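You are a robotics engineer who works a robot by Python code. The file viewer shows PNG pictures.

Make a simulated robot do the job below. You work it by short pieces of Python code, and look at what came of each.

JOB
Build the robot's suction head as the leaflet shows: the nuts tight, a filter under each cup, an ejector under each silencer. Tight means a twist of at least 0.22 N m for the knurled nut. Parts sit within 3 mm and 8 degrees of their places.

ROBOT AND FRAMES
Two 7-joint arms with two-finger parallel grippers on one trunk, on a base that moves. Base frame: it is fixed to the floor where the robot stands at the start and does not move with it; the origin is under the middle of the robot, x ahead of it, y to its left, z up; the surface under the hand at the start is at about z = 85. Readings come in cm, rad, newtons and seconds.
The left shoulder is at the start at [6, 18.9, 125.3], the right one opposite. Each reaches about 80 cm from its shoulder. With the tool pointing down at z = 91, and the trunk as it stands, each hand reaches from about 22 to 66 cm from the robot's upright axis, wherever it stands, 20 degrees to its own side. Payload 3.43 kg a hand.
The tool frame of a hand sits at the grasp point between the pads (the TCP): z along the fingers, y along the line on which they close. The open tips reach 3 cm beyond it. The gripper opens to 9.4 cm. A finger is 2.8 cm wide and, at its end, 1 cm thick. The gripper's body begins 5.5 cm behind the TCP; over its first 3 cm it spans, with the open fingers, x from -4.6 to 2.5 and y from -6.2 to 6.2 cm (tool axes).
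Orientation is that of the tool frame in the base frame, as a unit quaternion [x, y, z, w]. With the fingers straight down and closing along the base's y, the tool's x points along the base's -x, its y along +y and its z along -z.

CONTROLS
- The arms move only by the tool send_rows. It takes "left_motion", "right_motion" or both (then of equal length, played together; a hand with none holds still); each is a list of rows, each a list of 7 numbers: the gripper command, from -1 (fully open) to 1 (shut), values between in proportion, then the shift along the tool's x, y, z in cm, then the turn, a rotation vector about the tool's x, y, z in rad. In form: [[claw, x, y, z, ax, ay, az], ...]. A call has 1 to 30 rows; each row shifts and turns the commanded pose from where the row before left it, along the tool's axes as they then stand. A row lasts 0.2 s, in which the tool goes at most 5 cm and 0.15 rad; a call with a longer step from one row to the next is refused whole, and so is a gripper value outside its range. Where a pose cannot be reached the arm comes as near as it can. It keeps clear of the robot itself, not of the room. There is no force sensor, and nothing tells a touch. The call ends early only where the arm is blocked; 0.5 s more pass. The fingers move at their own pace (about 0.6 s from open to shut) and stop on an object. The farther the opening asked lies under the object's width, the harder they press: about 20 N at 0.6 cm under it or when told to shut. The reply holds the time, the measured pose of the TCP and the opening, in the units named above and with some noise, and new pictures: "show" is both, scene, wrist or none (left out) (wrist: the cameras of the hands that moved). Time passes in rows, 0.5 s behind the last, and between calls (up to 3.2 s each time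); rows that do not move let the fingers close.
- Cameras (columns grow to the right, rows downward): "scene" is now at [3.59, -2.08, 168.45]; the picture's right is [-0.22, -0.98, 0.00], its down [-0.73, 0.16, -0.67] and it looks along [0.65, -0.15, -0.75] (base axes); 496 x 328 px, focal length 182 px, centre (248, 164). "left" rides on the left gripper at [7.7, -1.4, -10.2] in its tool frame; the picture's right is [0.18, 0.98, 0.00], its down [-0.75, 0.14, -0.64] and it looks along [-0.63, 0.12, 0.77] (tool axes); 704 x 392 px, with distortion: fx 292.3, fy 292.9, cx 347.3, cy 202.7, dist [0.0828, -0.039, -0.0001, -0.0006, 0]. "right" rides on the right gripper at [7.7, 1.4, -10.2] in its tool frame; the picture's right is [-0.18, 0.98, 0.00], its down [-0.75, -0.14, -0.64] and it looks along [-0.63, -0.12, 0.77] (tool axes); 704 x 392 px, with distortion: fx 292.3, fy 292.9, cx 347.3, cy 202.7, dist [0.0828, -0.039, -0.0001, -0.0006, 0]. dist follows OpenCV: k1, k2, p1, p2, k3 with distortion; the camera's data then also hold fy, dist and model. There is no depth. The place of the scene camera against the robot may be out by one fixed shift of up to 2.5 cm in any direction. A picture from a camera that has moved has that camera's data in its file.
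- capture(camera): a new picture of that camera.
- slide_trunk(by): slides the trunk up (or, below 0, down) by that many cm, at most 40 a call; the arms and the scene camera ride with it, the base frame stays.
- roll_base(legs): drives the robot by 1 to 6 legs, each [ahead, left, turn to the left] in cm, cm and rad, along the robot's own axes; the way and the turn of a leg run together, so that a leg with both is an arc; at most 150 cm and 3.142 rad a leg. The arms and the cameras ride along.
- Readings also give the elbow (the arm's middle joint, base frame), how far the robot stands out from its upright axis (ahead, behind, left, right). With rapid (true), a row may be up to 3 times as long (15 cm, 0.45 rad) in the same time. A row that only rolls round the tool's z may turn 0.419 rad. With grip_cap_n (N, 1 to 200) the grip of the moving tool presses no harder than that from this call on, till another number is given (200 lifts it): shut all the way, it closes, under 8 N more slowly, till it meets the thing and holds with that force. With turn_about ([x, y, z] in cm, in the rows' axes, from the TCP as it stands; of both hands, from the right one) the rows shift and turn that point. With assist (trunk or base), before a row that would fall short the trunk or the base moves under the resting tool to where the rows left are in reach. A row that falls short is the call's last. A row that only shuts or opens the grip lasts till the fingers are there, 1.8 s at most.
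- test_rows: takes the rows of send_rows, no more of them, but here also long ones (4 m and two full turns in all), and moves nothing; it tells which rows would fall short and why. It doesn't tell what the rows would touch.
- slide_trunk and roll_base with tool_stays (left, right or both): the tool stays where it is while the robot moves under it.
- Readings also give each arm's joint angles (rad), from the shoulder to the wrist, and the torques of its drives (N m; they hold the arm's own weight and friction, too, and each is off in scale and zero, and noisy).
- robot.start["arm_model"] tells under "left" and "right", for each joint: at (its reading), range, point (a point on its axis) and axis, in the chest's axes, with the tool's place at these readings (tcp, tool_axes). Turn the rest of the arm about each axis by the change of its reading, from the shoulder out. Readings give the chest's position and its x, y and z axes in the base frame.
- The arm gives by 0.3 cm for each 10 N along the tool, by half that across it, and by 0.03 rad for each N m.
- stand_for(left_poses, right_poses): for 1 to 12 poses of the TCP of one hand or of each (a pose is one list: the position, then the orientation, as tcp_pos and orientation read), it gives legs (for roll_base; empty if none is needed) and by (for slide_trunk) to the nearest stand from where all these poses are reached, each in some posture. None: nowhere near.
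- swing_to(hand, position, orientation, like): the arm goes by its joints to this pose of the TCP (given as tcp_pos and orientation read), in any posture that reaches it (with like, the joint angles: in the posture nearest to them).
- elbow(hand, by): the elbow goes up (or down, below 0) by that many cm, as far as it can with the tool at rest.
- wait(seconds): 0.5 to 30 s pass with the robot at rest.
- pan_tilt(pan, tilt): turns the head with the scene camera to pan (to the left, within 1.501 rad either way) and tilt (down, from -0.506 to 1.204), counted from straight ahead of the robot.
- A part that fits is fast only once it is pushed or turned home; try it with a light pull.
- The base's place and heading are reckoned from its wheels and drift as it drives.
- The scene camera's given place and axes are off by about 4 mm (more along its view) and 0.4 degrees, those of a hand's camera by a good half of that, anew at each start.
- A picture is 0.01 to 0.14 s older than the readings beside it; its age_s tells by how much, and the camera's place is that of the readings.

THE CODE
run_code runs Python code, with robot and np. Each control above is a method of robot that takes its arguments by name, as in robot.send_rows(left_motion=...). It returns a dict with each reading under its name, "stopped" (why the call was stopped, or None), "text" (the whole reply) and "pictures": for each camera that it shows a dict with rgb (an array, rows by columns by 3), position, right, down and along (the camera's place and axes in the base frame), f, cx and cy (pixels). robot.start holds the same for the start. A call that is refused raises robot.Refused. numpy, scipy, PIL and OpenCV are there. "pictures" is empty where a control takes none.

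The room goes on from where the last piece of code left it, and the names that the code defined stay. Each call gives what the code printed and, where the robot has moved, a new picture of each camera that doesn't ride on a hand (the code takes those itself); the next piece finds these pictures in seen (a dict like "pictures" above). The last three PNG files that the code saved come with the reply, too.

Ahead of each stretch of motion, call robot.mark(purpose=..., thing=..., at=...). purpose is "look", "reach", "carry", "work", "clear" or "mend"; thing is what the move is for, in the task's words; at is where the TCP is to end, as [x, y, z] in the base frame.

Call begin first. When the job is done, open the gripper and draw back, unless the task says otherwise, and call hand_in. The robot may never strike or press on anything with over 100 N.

Request:
begin()

```text
The code runs in /workdir/runs/start0.
time_s: 0.0
left_tcp_pos: [43.59, 18.73, 114.22]
left_orientation: [0.001, 1.0, 0.0, -0.001]
left_grip_width: 9.41
left_joint angles: [-0.003, 0.349, 0.18, 1.861, 0.0, 0.752, 0.003]
left_joint torques: [-0.68, -6.92, -4.94, -5.45, -0.17, 0.19, 0.12]
left_elbow: [22.29, 18.72, 152.17]
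right_tcp_pos: [32.67, -12.45, 113.02]
right_orientation: [0.0, 1.0, 0.0, -0.001]
right_grip_width: 9.4
right_joint angles: [-0.237, 0.068, 0.3, 2.211, 0.0, 0.562, 0.237]
right_joint torques: [0.01, -7.39, -6.15, -3.34, 0.01, -0.03, 0.0]
right_elbow: [15.59, -16.44, 154.94]
trunk travel left (down, up): [-82.5, 16.5]
robot x, y, heading: [-0.27, 0.09, -0.002]
stands out: [48.2, 23.0, 25.5, 26.8]
chest position: [0.19, 0.07, 125.33]
chest axes: [[1.0, 0.0, -0.0012], [0.0, 1.0, -0.0002], [0.0012, 0.0002, 1.0]]
head pan, tilt: [-0.222, 0.841]
at 0 s; pictures: scene
```

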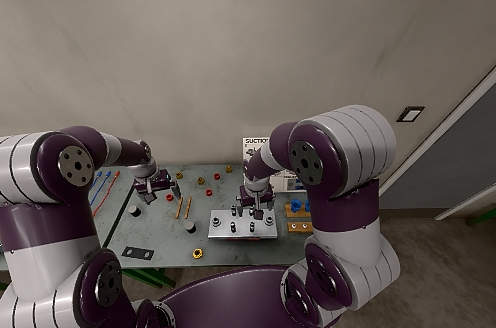

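```python
from PIL import Image
import json
print(robot.start.keys())
print(robot.start['text'])
print(robot.start['arm_model'])
P={}
for c in ['scene','left','right']:
    r=robot.capture(camera=c)
    p=r['pictures'][c]; P[c]=p
    print(c,{k:v for k,v in p.items() if k!='rgb'})
    im=Image.fromarray(p['rgb'])
    im.resize((im.width*(3 if c=='scene' else 2),im.height*(3 if c=='scene' else 2)),Image.LANCZOS).save(c+'.png')
```

```text
dict_keys(['stopped', 'text', 'time_s', 'left_tcp_pos', 'left_orientation', 'left_grip_width', 'left_joint angles', 'left_joint torques', 'left_elbow', 'right_tcp_pos', 'right_orientation', 'right_grip_width', 'right_joint angles', 'right_joint torques', 'right_elbow', 'trunk travel left (down, up)', 'robot x, y, heading', 'stands out', 'chest position', 'chest axes', 'head pan, tilt', 'pictures', 'arm_model'])
time_s: 0.0
left_tcp_pos: [43.59, 18.73, 114.22]
left_orientation: [0.001, 1.0, 0.0, -0.001]
left_grip_width: 9.41
left_joint angles: [-0.003, 0.349, 0.18, 1.861, 0.0, 0.752, 0.003]
left_joint torques: [-0.68, -6.92, -4.94, -5.45, -0.17, 0.19, 0.12]
left_elbow: [22.29, 18.72, 152.17]
right_tcp_pos: [32.67, -12.45, 113.02]
right_orientation: [0.0, 1.0, 0.0, -0.001]
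right_grip_width: 9.4
right_joint angles: [-0.237, 0.068, 0.3, 2.211, 0.0, 0.562, 0.237]
right_joint torques: [0.01, -7.39, -6.15, -3.34, 0.01, -0.03, 0.0]
right_elbow: [15.59, -16.44, 154.94]
trunk travel left (down, up): [-82.5, 16.5]
robot x, y, heading: [-0.27, 0.09, -0.002]
stands out: [48.2, 23.0, 25.5, 26.8]
chest position: [0.19, 0.07, 125.33]
chest axes: [[1.0, 0.0, -0.0012], [0.0, 1.0, -0.0002], [0.0012, 0.0002, 1.0]]
head pan, tilt: [-0.222, 0.841]
{'left': {'at': [-0.00297, 0.34907, 0.17959, 1.8607, -0.00017, 0.75189, 0.00297], 'range': [[-2.25147, 2.25147], [-0.31416, 2.70526], [-0.45379, 1.65806], [0.03491, 2.56563], [-2.86234, 2.86234], [-2.00713, 0.95993], [-3.00197, 3.00197]], 'point': [[5.86, 18.87, -9.95], [5.84, 18.86, 0.05], [11.26, 18.85, 14.98], [22.24, 18.81, 26.95], [30.69, 18.79, 23.01], [43.28, 18.75, 9.59], [43.29, 18.76, 2.59]], 'axis': [[-0.0012, -0.0002, 1.0], [0.0029, 1.0, 0.0002], [0.0029, 1.0, 0.0002], [0.0029, 1.0, 0.0002], [-0.6842, 0.0019, 0.7293], [0.003, 1.0, 0.0002], [-0.0016, -0.0002, 1.0]], 'slides': [False, False, False, False, False, False, False], 'tcp': [43.31, 18.76, -10.91], 'tool_axes': [[-1.0, 0.0001, -0.0016], [0.0001, 1.0, 0.0002], [0.0016, 0.0002, -1.0]]}, 'right': {'at': [-0.23824, 0.06807, 0.29985, 2.21203, -0.00017, 0.5613, 0.23824], 'range': [[-2.25147, 2.25147], [-0.31416, 2.70526], [-0.45379, 1.65806], [0.03491, 2.56563], [-2.86234, 2.86234], [-2.00713, 0.95993], [-3.00197, 3.00197]], 'point': [[5.86, -18.9, -9.96], [5.84, -18.9, 0.04], [6.87, -18.65, 15.89], [15.55, -16.54, 29.46], [22.89, -14.76, 23.99], [32.43, -12.45, 8.43], [32.44, -12.45, 1.43]], 'axis': [[0.0012, 0.0002, -1.0], [-0.236, 0.9718, -0.0001], [-0.236, 0.9718, -0.0001], [-0.236, 0.9718, -0.0001], [0.5185, 0.1258, -0.8458], [-0.2361, 0.9717, -0.0003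], [0.0015, 0.0001, -1.0]], 'slides': [False, False, False, False, False, False, False], 'tcp': [32.46, -12.44, -12.07], 'tool_axes': [[-1.0, -0.0001, -0.0015], [-0.0001, 1.0, 0.0001], [0.0015, 0.0001, -1.0]]}}
scene {'position': array([  3.59,  -2.08, 168.45]), 'right': array([-2.191e-01, -9.757e-01,  4.000e-04]), 'down': array([-0.7283,  0.1633, -0.6655]), 'along': array([ 0.6493, -0.1462, -0.7464]), 'f': 182.5, 'cx': 248.0, 'cy': 164.0, 'age_s': 0.041}
left {'position': array([ 35.91,  17.33, 124.34]), 'right': array([-1.853e-01,  9.827e-01,  5.000e-04]), 'down': array([0.7526, 0.1417, 0.643 ]), 'along': array([ 0.6319,  0.1195, -0.7659]), 'f': 292.3, 'cx': 347.3, 'cy': 202.7, 'fy': 292.9, 'dist': array([ 0.0828, -0.039 , -0.0001, -0.0006,  0.    ]), 'model': 'radial', 'age_s': 0.047}
right {'position': array([ 25.23, -10.97, 123.27]), 'right': array([0.1856, 0.9826, 0.0012]), 'down': array([ 0.7522, -0.1429,  0.6433]), 'along': array([ 0.6323, -0.1185, -0.7657]), 'f': 292.3, 'cx': 347.3, 'cy': 202.7, 'fy': 292.9, 'dist': array([ 0.0828, -0.039 , -0.0001, -0.0006,  0.    ]), 'model': 'radial', 'age_s': 0.047}
at 0 s; pictures: scene.png, left.png, right.png
```

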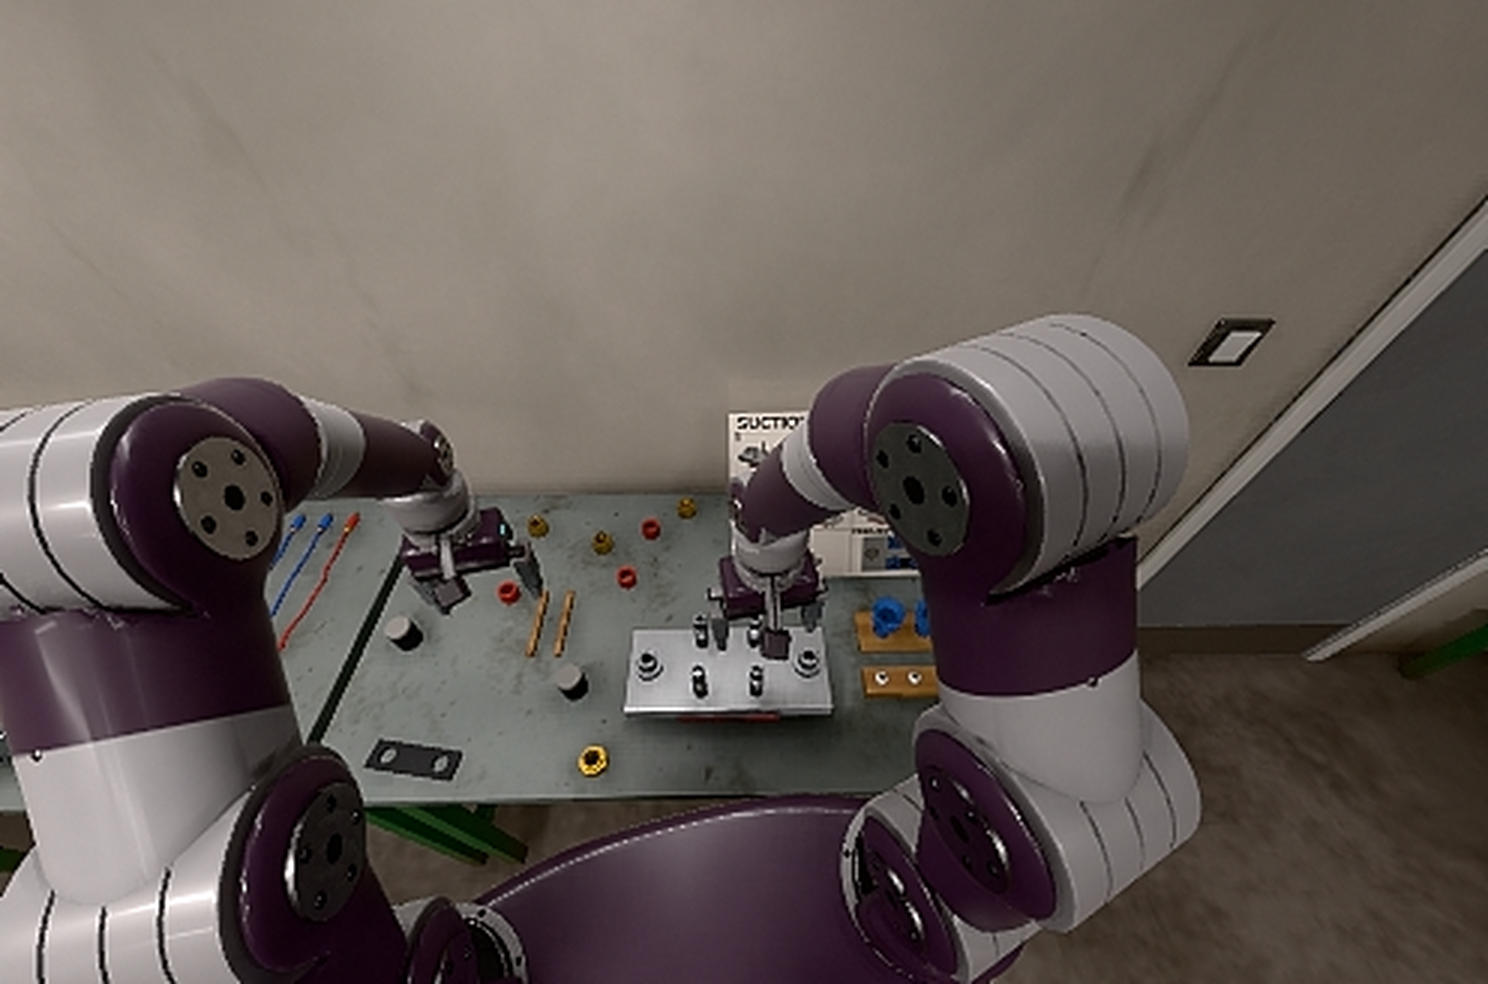

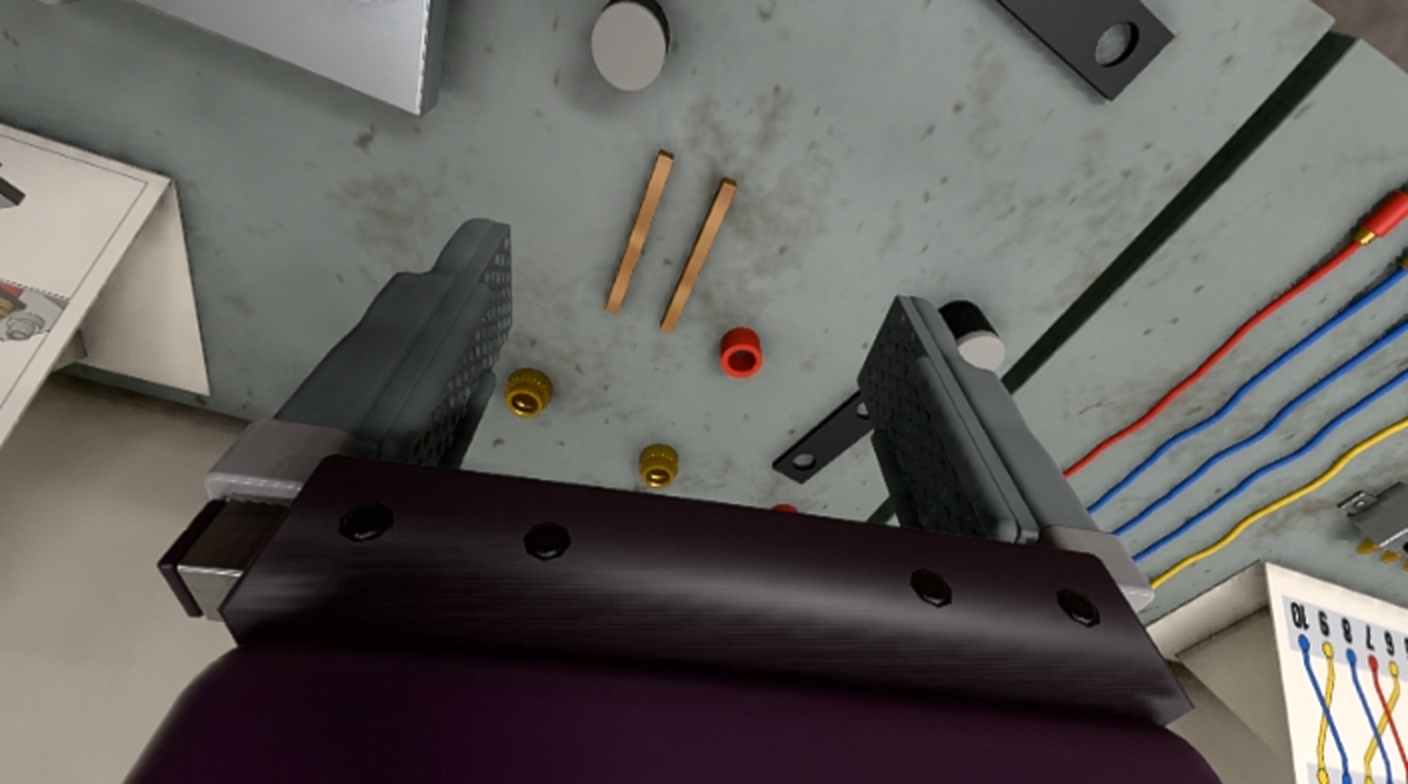

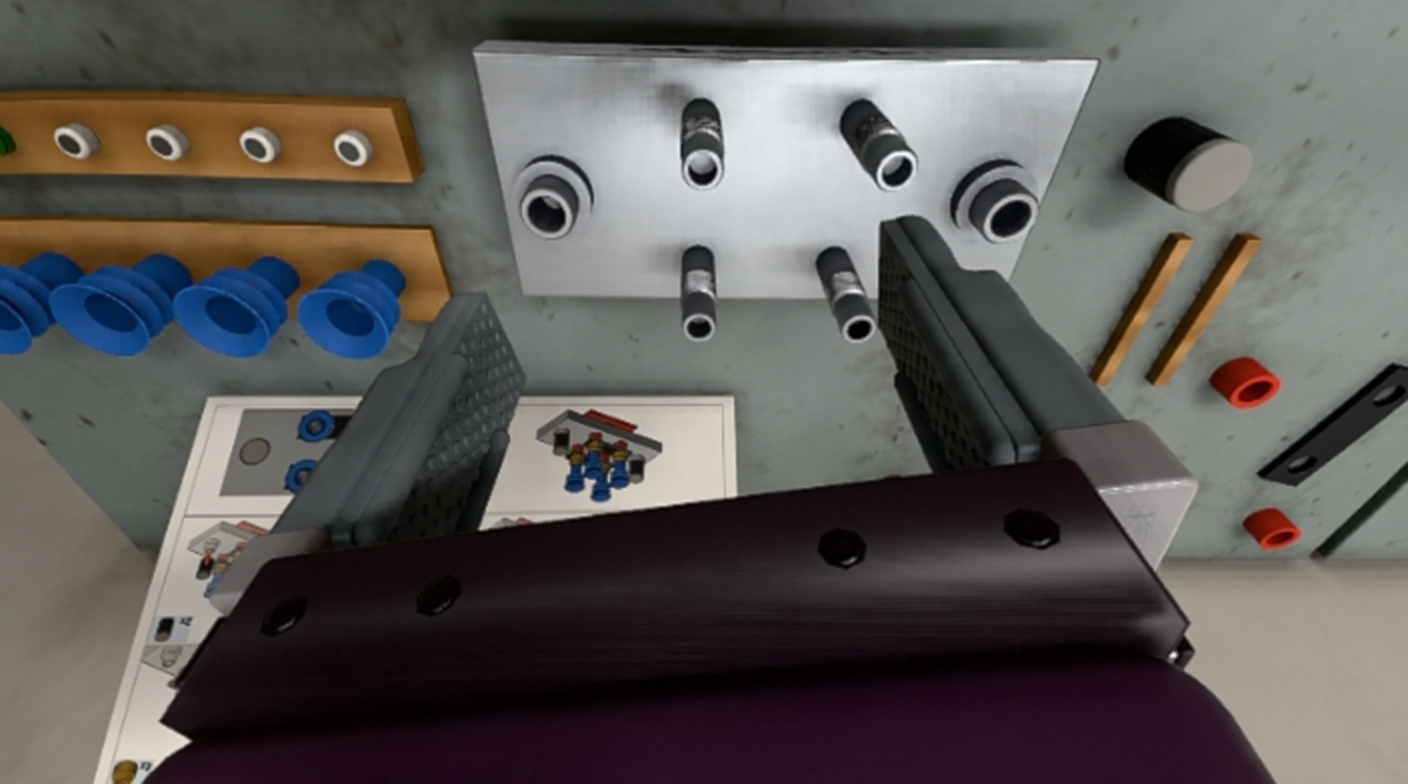

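```python
import cv2
from scipy.spatial.transform import Rotation as Rot
np.set_printoptions(precision=3,suppress=True,linewidth=160)
def Kd(p):
    K=np.array([[p['f'],0,p['cx']],[0,p.get('fy',p['f']),p['cy']],[0,0,1.]])
    d=np.array(p.get('dist',np.zeros(5)),float)
    return K,d
def Rc(p):
    M=np.array([p['right'],p['down'],p['along']],float).T
    U,S,Vt=np.linalg.svd(M); return U@Vt
def ray(p,u,v):
    K,d=Kd(p)
    xy=cv2.undistortPointsIter(np.array([[[u,v]]],float),K,d,None,None,(3,50,1e-9))[0,0]
    r=Rc(p)@np.array([xy[0],xy[1],1.]); return np.array(p['position'],float),r/np.linalg.norm(r)
def onz(p,u,v,z):
    o,r=ray(p,u,v); return o+r*(z-o[2])/r[2]
def proj(p,X):
    K,d=Kd(p); X=np.atleast_2d(np.array(X,float))
    Xc=(X-p['position'])@Rc(p)
    uv,_=cv2.projectPoints(Xc,np.zeros(3),np.zeros(3),K,d); return uv[:,0,:]
def tri(obs):
    A=np.zeros((3,3));b=np.zeros(3);L=[]
    for p,u,v in obs:
        o,r=ray(p,u,v); M=np.eye(3)-np.outer(r,r); A+=M;b+=M@o;L.append((o,M))
    X=np.linalg.solve(A,b); return X,[float(np.linalg.norm(M@(X-o))) for o,M in L]
def crop(p,u0,v0,u1,v1,s,name,grid=True,rot=False,gamma=1.0):
    from PIL import ImageDraw
    a=p['rgb'][v0:v1,u0:u1]
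    if gamma!=1: a=(255*(a/255.)**gamma).astype(np.uint8)
    im=Image.fromarray(a).resize(((u1-u0)*s,(v1-v0)*s),Image.BICUBIC)
    if grid:
        D=ImageDraw.Draw(im); st=10 if s>=5 else 20
        for u in range((u0//st+1)*st,u1,st):
            x=(u-u0+.5)*s; D.line([x,0,x,8],fill=(255,255,0)); D.text((x+2,8),str(u),fill=(255,255,0))
        for v in range((v0//st+1)*st,v1,st):
            y=(v-v0+.5)*s; D.line([0,y,8,y],fill=(255,255,0)); D.text((10,y-5),str(v),fill=(255,255,0))
    if rot: im=im.rotate(180)
    im.save(name); return im
S,L,R=P['scene'],P['left'],P['right']
print('red',tri([(L,370.3,176.5),(R,625,194)]), tri([(S,169.5,197),(L,370.3,176.5),(R,625,194)]))
print('sil',tri([(L,314.3,22),(R,605,87)]))
print('stick end',tri([(L,333,77),(R,590,117.5)]))
print('plate corner', tri([(L,209.5,56.5),(S,211,209.5)]))
print('leaf corner', tri([(L,84,89),(R,366.5,198)]))
for n,(u,v) in dict(tl=(243,137.5),blr=(305,191)).items(): print(n,ray(S,u,v))
print(onz(R,104,198,86.5),onz(R,366.5,198,86.5))
crop(S,110,120,330,280,6,'a.png')
```

```text
red (array([61.466, 25.711, 86.56 ]), [0.28017382496319904, 0.2801738249631971]) (array([61.693, 26.158, 86.239]), [0.49966854286918794, 0.38358697156424665, 0.4113686743347867])
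sil (array([42.135, 15.03 , 89.169]), [0.14377628391251324, 0.14377628391251462])
stick end (array([48.247, 17.757, 84.935]), [0.1083870815763579, 0.10838708157634025])
plate corner (array([46.248,  5.589, 92.538]), [0.04651579655599057, 0.04651579655598926])
leaf corner (array([ 56.202, -13.444,  84.937]), [0.2221179852694554, 0.22211798526946352])
tl (array([  3.59,  -2.08, 168.45]), array([ 0.753, -0.142, -0.643]))
blr (array([  3.59,  -2.08, 168.45]), array([ 0.447, -0.403, -0.798]))
[ 47.577 -53.769  86.5  ] [ 55.2   -13.419  86.5  ]
at 0 s; pictures: a.png
```

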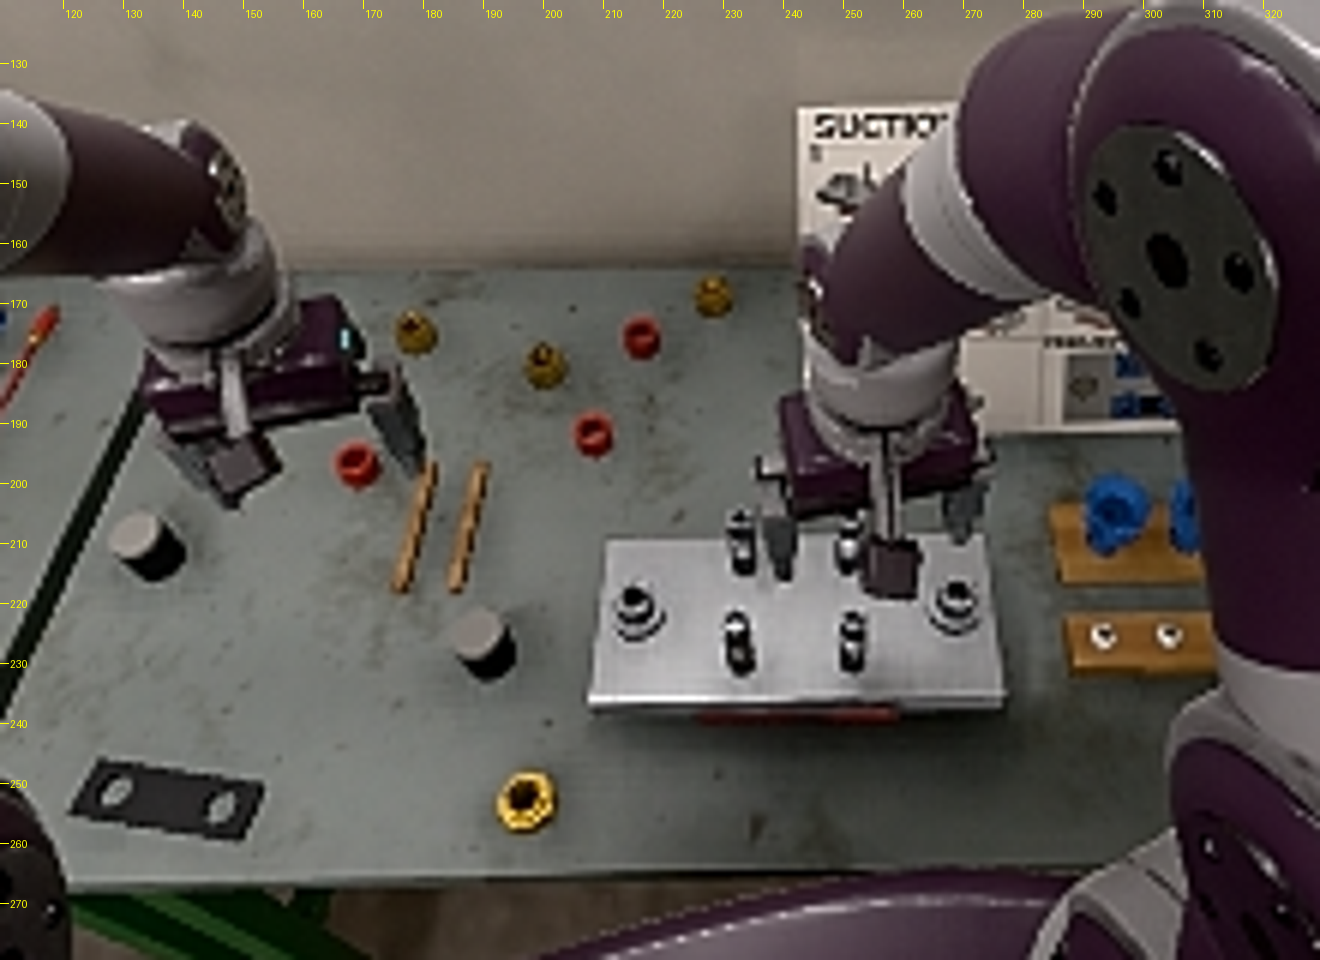

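```python
th=-0.222
ea=np.array([np.cos(th),np.sin(th),0]); el=np.array([-np.sin(th),np.cos(th),0]); ez=np.array([0,0,1.])
A=onz(R,366.5,198,85.2); B=onz(R,104,198,85.2); print(A,B,np.linalg.norm(A-B),np.arctan2((A-B)[0],(A-B)[1]))
# left edge in plane through A with normal el
for (p,u,v) in [(L,84,89),(L,40,157),(L,0,222),(L,104,196),(S,243,137.5),(R,368,248)]:
    o,r=ray(p,u,v); t=((A-o)@el)/(r@el); X=o+t*r; print(X,(X-A)@ea,X[2]-A[2])
crop(R,40,180,380,392,4,'a.png',rot=True,grid=False)
crop(L,0,40,140,240,5,'b.png',rot=True,grid=False)
```

```text
[ 56.259 -13.505  85.2  ] [ 48.367 -55.282  85.2  ] 42.51580257067537 0.18672583528453146
[ 56.103 -13.47   84.678] -0.16053969736955478 -0.5216184443831224
[ 61.278 -14.638  93.353] 5.144498400704724 8.152757168298749
[ 65.52  -15.596 100.21 ] 9.49346737611532 15.00966294096564
[ 76.097 -17.983  83.284] 20.337028459481264 -1.915779887201765
[ 15.891  -4.394 157.947] -41.38374350738141 72.74736137678188
[ 58.991 -14.122  93.728] 2.8007391712551772 8.528458174735988
at 0 s; pictures: a.png, b.png
```

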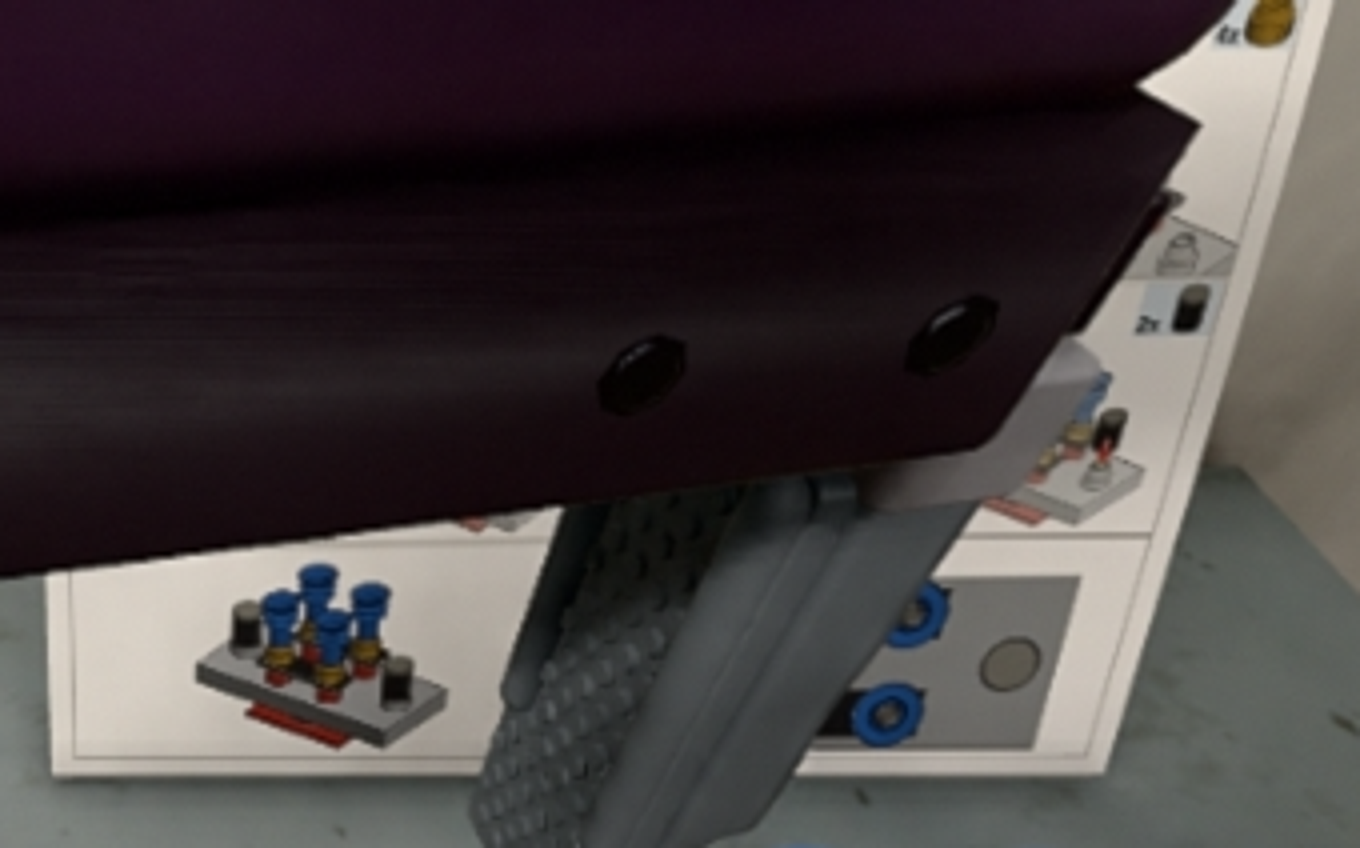

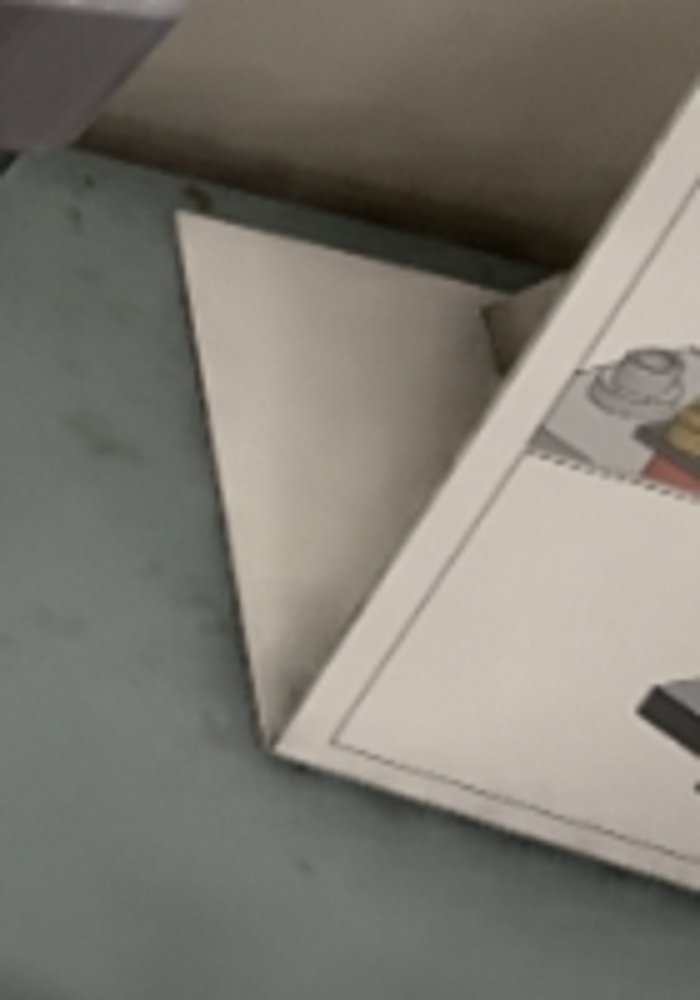

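```python
rs=[robot.capture(camera='right') for i in range(8)]
print(rs[0]['text'])
print(np.array([r['right_tcp_pos']+r['right_orientation'] for r in rs]) if 'right_tcp_pos' in rs[0] else rs[0].keys())
print(np.array([r['pictures']['right']['position'] for r in rs]))
print([np.abs(r['pictures']['right']['rgb'].astype(int)-rs[0]['pictures']['right']['rgb']).mean() for r in rs])
print([m for m in dir(robot) if not m.startswith('_')])
```

```text
taken
dict_keys(['stopped', 'text', 'taken', 'pictures'])
[[ 25.23 -10.97 123.27]
 [ 25.23 -10.97 123.27]
 [ 25.23 -10.97 123.27]
 [ 25.23 -10.97 123.27]
 [ 25.23 -10.97 123.27]
 [ 25.23 -10.97 123.27]
 [ 25.23 -10.97 123.27]
 [ 25.23 -10.97 123.27]]
[np.float64(0.0), np.float64(8.563536352040817), np.float64(4.795263702071738), np.float64(3.0766936746289426), np.float64(4.471330009276437), np.float64(2.1409740742888066), np.float64(1.4928880643166358), np.float64(4.969190872371676)]
['Refused', 'start']
at 0 s; pictures: none, as the robot has not moved
```

```python
from scipy.spatial.transform import Slerp
st=robot.start
CMD={h:[np.array(st[h+'_tcp_pos'],float),Rot.from_quat(st[h+'_orientation'])] for h in ['left','right']}
GR={'left':-1.0,'right':-1.0}
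LAST=dict(st)
MOUNT={h:(CMD[h][1].inv().apply(P[h]['position']-CMD[h][0]), CMD[h][1].inv().as_matrix()@Rc(P[h])) for h in CMD}
print(MOUNT)
LOG=[]
def tool(yaw,pitch=0.0):
    # fingers down, closing along base y when yaw=0; pitch>0 leans the finger tips forward (away from the camera side)
    return Rot.from_euler('z',yaw)*Rot.from_euler('y',-pitch)*Rot.from_quat([0,1,0,0])
def g_of(w): return float(np.clip(1-2*w/9.4,-1,1))
def to_rows(h,poses,start=None):
    p,Rr=start if start is not None else CMD[h]; rows=[]
    for (q,Q,g) in poses:
        d=Rr.inv().apply(q-p); rv=(Rr.inv()*Q).as_rotvec()
        rows.append([float(g)]+[float(x) for x in d]+[float(x) for x in rv]); p,Rr=q,Q
    return rows
def seg(p0,R0,g0,p1,R1,g1,v=4.0,w=0.13,n=None,ease=True):
    ang=(R0.inv()*R1).magnitude(); d=np.linalg.norm(p1-p0)
    k=1.35 if ease else 1
    if n is None: n=max(1,int(np.ceil(k*max(d/v,ang/w)-1e-6)))
    t=np.arange(1,n+1)/n
    s=(0.35*t+0.65*(3*t*t-2*t**3)) if ease else t
    sl=Slerp([0,1],Rot.concatenate([R0,R1]))
    return [(p0+(p1-p0)*a,sl(min(a,1.0)),g0+(g1-g0)*a) for a in s]
def send(h,poses,show='none',**kw):
    global LAST
    out=None
    for i in range(0,len(poses),30):
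        ch=poses[i:i+30]; rows=to_rows(h,ch)
        out=robot.send_rows(**{h+'_motion':rows},show=show,**kw) if show!='none' else robot.send_rows(**{h+'_motion':rows},**kw)
        CMD[h]=[np.array(ch[-1][0],float),ch[-1][1]]; GR[h]=ch[-1][2]; LAST=out
        LOG.append((h,CMD[h][0].copy(),CMD[h][1],out))
        if out['stopped']: print('STOPPED',out['stopped']); print(out['text']); break
    rep(h); return out
def rep(h):
    o=LAST; p=np.array(o[h+'_tcp_pos']); Q=Rot.from_quat(o[h+'_orientation'])
    print(h,'t',o['time_s'],'pos',p,'err',p-CMD[h][0],'rot err',(Q*CMD[h][1].inv()).as_rotvec(),'w',o[h+'_grip_width'],'\n  q',o[h+'_joint angles'],'tq',o[h+'_joint torques'],'chest',o['chest position'])
def test(h,poses):
    r=robot.test_rows(**{h+'_motion':to_rows(h,poses)}); print(r['text']); return r
def snap(c,n=6):
    ps=[robot.capture(camera=c)['pictures'][c] for i in range(n)]
    p=dict(ps[-1]); p['rgbf']=np.mean([q['rgb'].astype(np.float32) for q in ps],0); p['rgb']=np.clip(p['rgbf']+.5,0,255).astype(np.uint8)
    if c in CMD: p['cmd']=(CMD[c][0].copy(),CMD[c][1]); p['meas']=(np.array(LAST[c+'_tcp_pos']),Rot.from_quat(LAST[c+'_orientation'])); p['w']=LAST[c+'_grip_width']
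    p['name']=c
    return p
def show(p,name,s=2,rot=False):
    im=Image.fromarray(p['rgb']); im=im.resize((im.width*s,im.height*s),Image.LANCZOS)
    if rot: im=im.rotate(180)
    im.save(name)
def tool_for_cam(h,cpos,along,right):
    along=np.array(along)/np.linalg.norm(along); right=np.array(right)-along*(along@right); right/=np.linalg.norm(right)
    C=np.array([right,np.cross(along,right),along]).T
    Rt=Rot.from_matrix(C@MOUNT[h][1].T); return np.array(cpos)-Rt.apply(MOUNT[h][0]),Rt
ang=np.radians(58); eu=np.cos(ang)*ea+np.sin(ang)*ez; en=-np.sin(ang)*ea+np.cos(ang)*ez
LC=A-20.7*el+14.7*eu
def fake(h,p,Rt):
    C=Rt.as_matrix()@MOUNT[h][1]; q=dict(P[h]); q.update(position=p+Rt.apply(MOUNT[h][0]),right=C[:,0],down=C[:,1],along=C[:,2]); return q
a=np.radians(78)
pl,Rl=tool_for_cam('right',LC+en*31+eu*3,np.sin(a)*ea-np.cos(a)*ez,el)
print(pl,Rl.as_quat())
print(proj(fake('right',pl,Rl),[A,A-41.4*el,A+29.4*eu,A-41.4*el+29.4*eu]))
path=seg(*CMD['right'],-1,pl,Rl,-1); print(len(path)); test('right',path)
```

```text
{'left': (array([  7.697,  -1.415, -10.105]), array([[ 0.187, -0.751, -0.633],
       [ 0.982,  0.143,  0.121],
       [-0.   , -0.645,  0.765]])), 'right': (array([  7.46 ,   1.48 , -10.235]), array([[-0.186, -0.751, -0.634],
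       [ 0.983, -0.143, -0.118],
       [-0.002, -0.645,  0.764]]))}
[ 47.172 -32.763 113.223] [ 0.017  0.946 -0.067  0.317]
[[ 607.217 -140.55 ]
 [  86.047 -141.294]
 [ 534.533  206.241]
 [ 159.656  206.246]]
9
every row is in reach
at 0 s; pictures: scene
```

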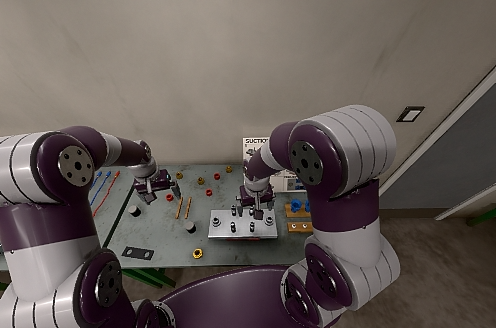

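```python
a=np.radians(67)
pl,Rl=tool_for_cam('right',LC+en*32+eu*3,np.sin(a)*ea-np.cos(a)*ez,el)
print(pl,proj(fake('right',pl,Rl),[A,A-41.4*el,A+29.4*eu,A-41.4*el+29.4*eu]))
robot.mark(purpose='look',thing='leaflet',at=pl.tolist())
send('right',seg(*CMD['right'],-1,pl,Rl,-1))
V1=snap('right',10); show(V1,'a.png',2,rot=True)
print(V1['position'],CMD['right'][0]+CMD['right'][1].apply(MOUNT['right'][0]))
```

```text
[ 45.489 -32.383 111.472] [[565.965 -35.587]
 [127.88  -35.981]
 [533.107 261.626]
 [161.076 261.711]]
right t 2.9 pos [ 45.21 -32.33 111.6 ] err [-0.279  0.053  0.128] rot err [ 0.    -0.002 -0.003] w 9.4 
  q [0.361, 0.091, 0.628, 1.848, 0.52, 0.122, -0.824] tq [0.2, -9.64, -8.39, -3.81, -0.02, -0.42, 0.05] chest [0.31, -0.06, 125.3]
[ 34.11 -29.8  117.17] [ 34.38  -29.787 117.168]
at 3 s; pictures: scene, a.png
```

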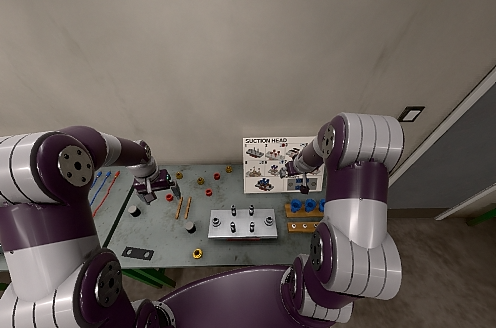

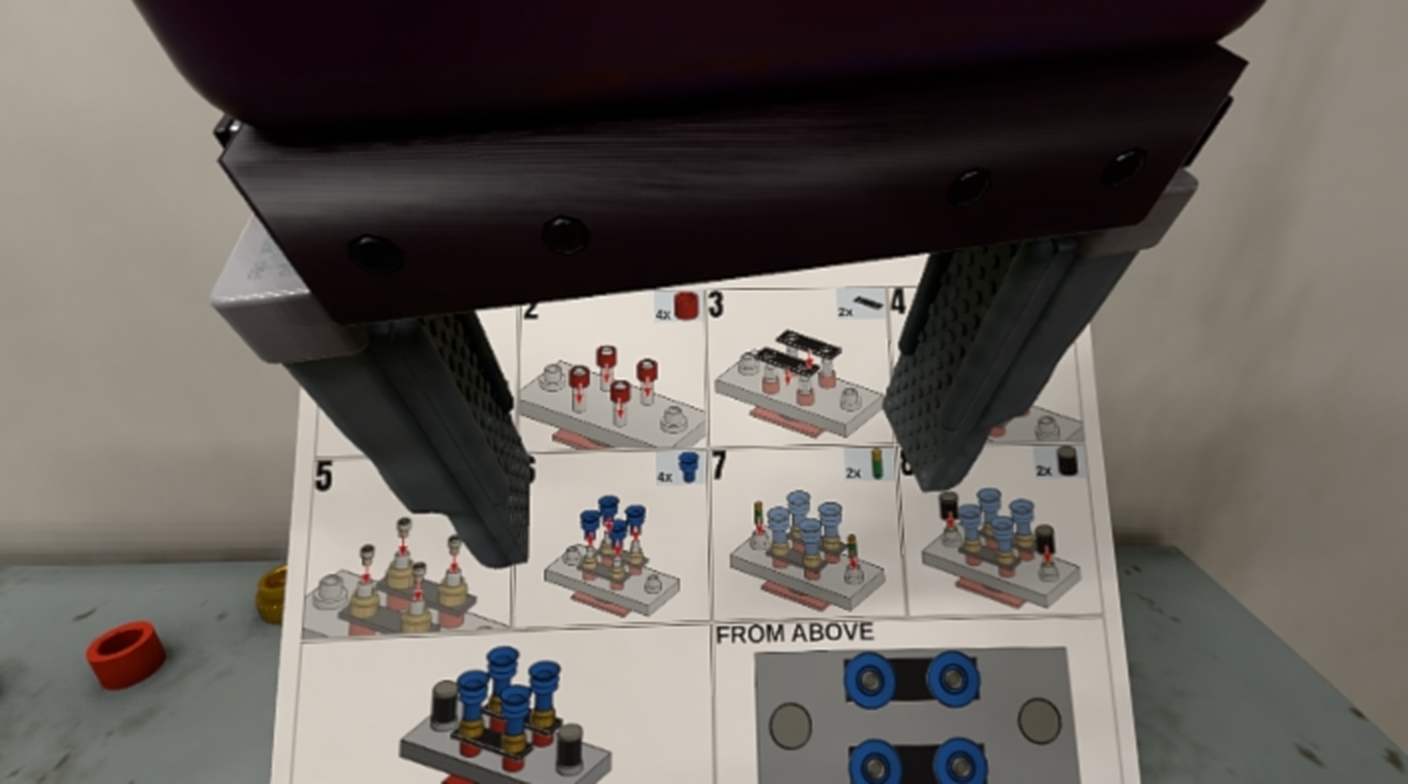

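```python
V1=snap('right',20)
crop(V1,340,60,560,260,6,'a.png',rot=True,grid=False)
crop(V1,140,0,360,260,5,'b.png',rot=True,grid=False)
S1=snap('scene',20)
crop(S1,235,130,335,240,10,'c.png')
```

```text
at 3 s; pictures: a.png, b.png, c.png
```

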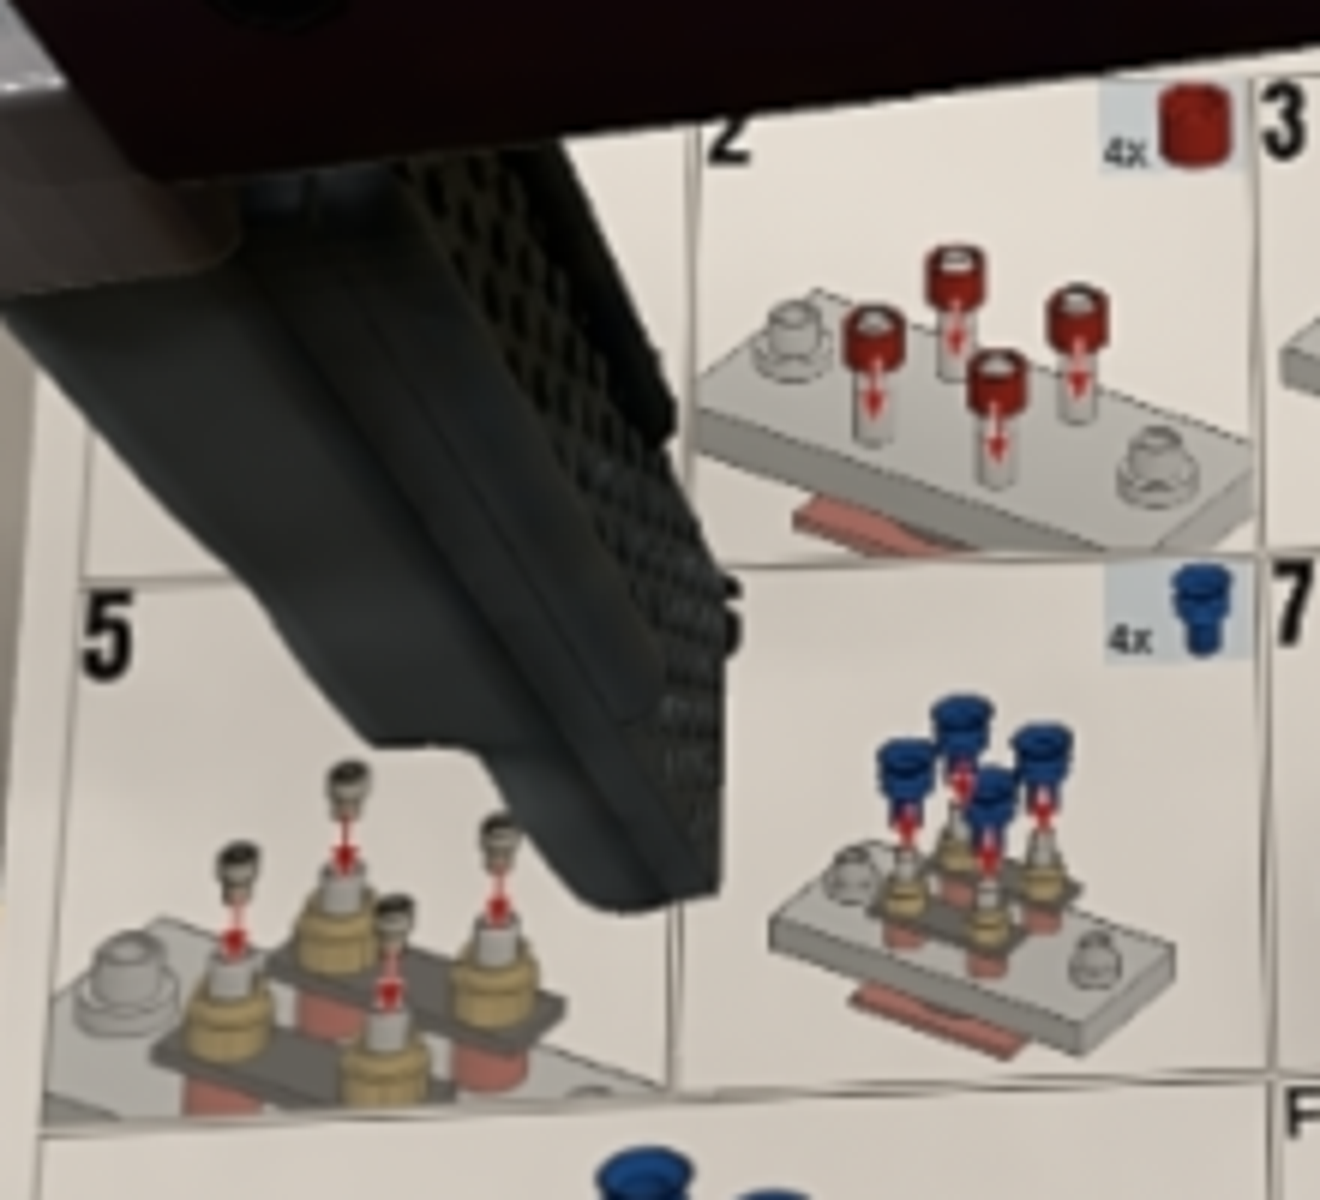

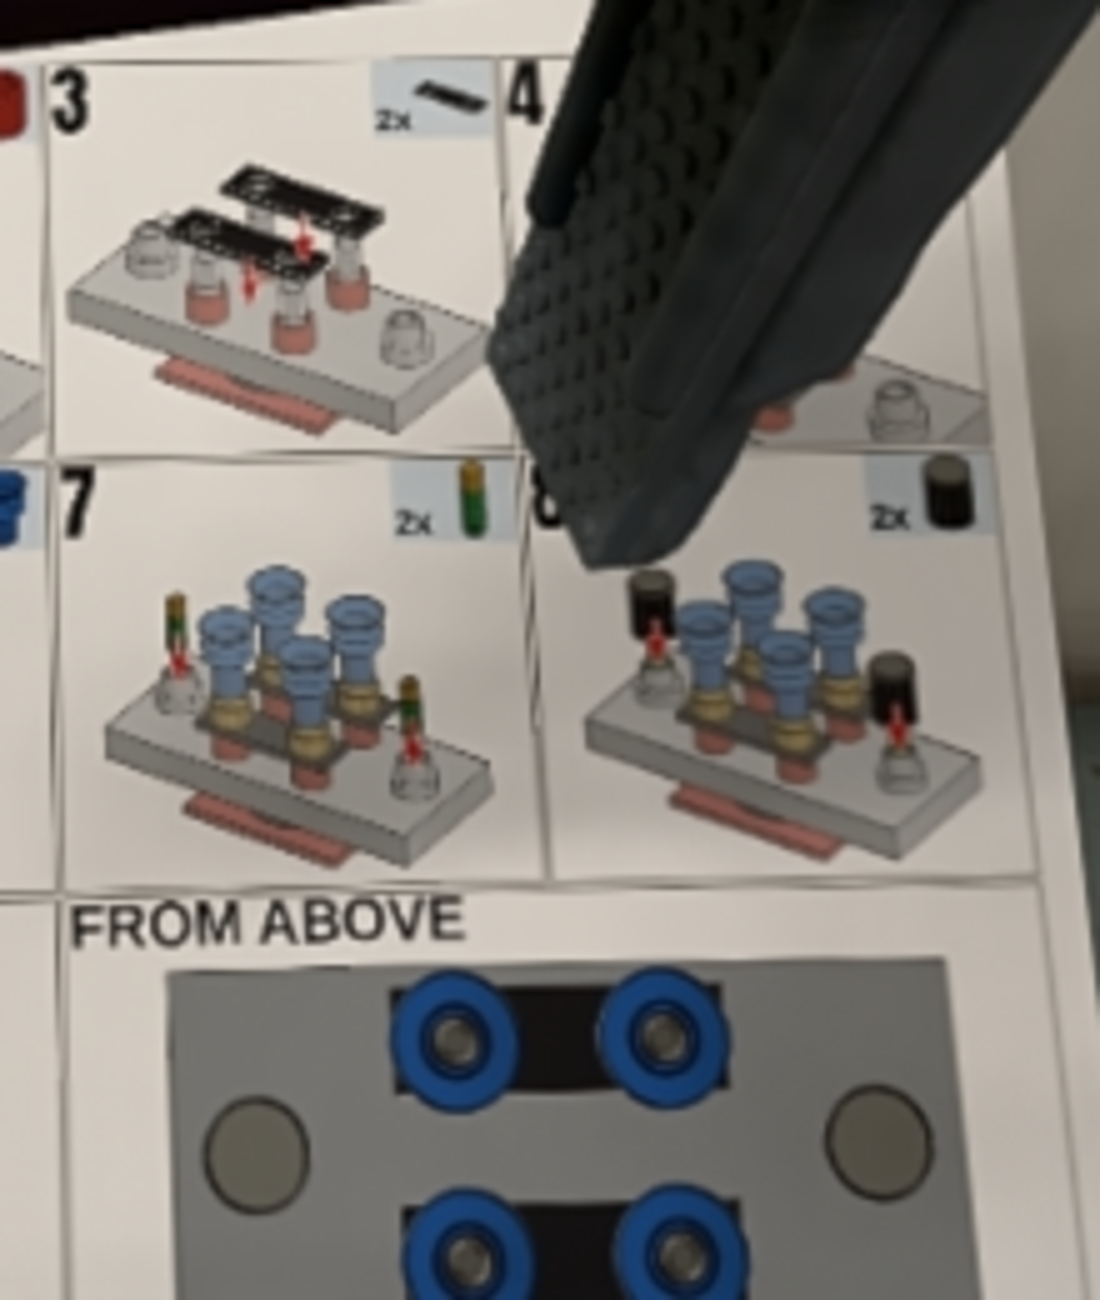

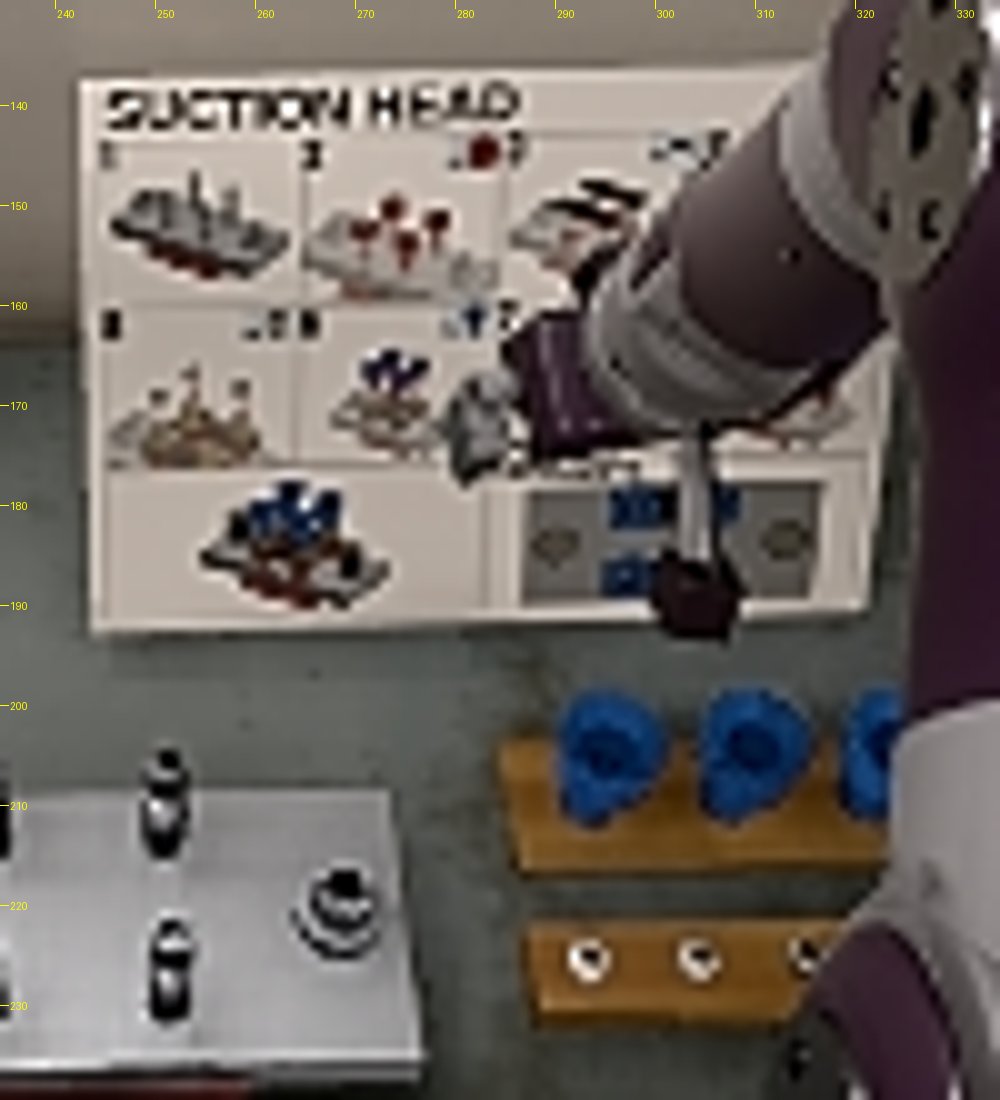

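```python
from PIL import ImageDraw
def ortho(p,z,x0,x1,y0,y1,s,name=None,step=10):
    xs=np.arange(x1,x0,-1/s); ys=np.arange(y1,y0,-1/s)
    X,Y=np.meshgrid(xs,ys,indexing='ij'); Pw=np.stack([X.ravel(),Y.ravel(),np.full(X.size,z)],1)
    Xc=(Pw-p['position'])@Rc(p); K,d=Kd(p); zc=np.maximum(Xc[:,2],1e-3); x=Xc[:,0]/zc; y=Xc[:,1]/zc; r2=x*x+y*y
    f=1+d[0]*r2+d[1]*r2*r2; xd=x*f+2*d[2]*x*y+d[3]*(r2+2*x*x); yd=y*f+d[2]*(r2+2*y*y)+2*d[3]*x*y
    u=K[0,0]*xd+K[0,2]; v=K[1,1]*yd+K[1,2]; bad=(r2>2.3)|(Xc[:,2]<=0); u[bad]=-10
    a=cv2.remap(p['rgb'],u.reshape(X.shape).astype(np.float32),v.reshape(X.shape).astype(np.float32),cv2.INTER_CUBIC)
    if name:
        im=Image.fromarray(a); D=ImageDraw.Draw(im,'RGBA')
        for x in np.arange(np.ceil(x0/step)*step,x1,step): D.line([0,(x1-x)*s,im.width,(x1-x)*s],fill=(255,255,0,60)); D.text((2,(x1-x)*s),'%g'%x,fill=(255,255,0))
        for y in np.arange(np.ceil(y0/step)*step,y1,step): D.line([(y1-y)*s,0,(y1-y)*s,im.height],fill=(255,255,0,60)); D.text(((y1-y)*s+2,2),'%g'%y,fill=(255,255,0))
        im.save(name)
    return a
ortho(S1,85,5,95,-65,65,11,'a.png')
L0=snap('left',12)
ortho(L0,85,25,95,-10,65,15,'b.png')
crop(L0,240,120,460,280,6,'c.png',rot=True,grid=False)
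```

```text
at 3 s; pictures: a.png, b.png, c.png
```

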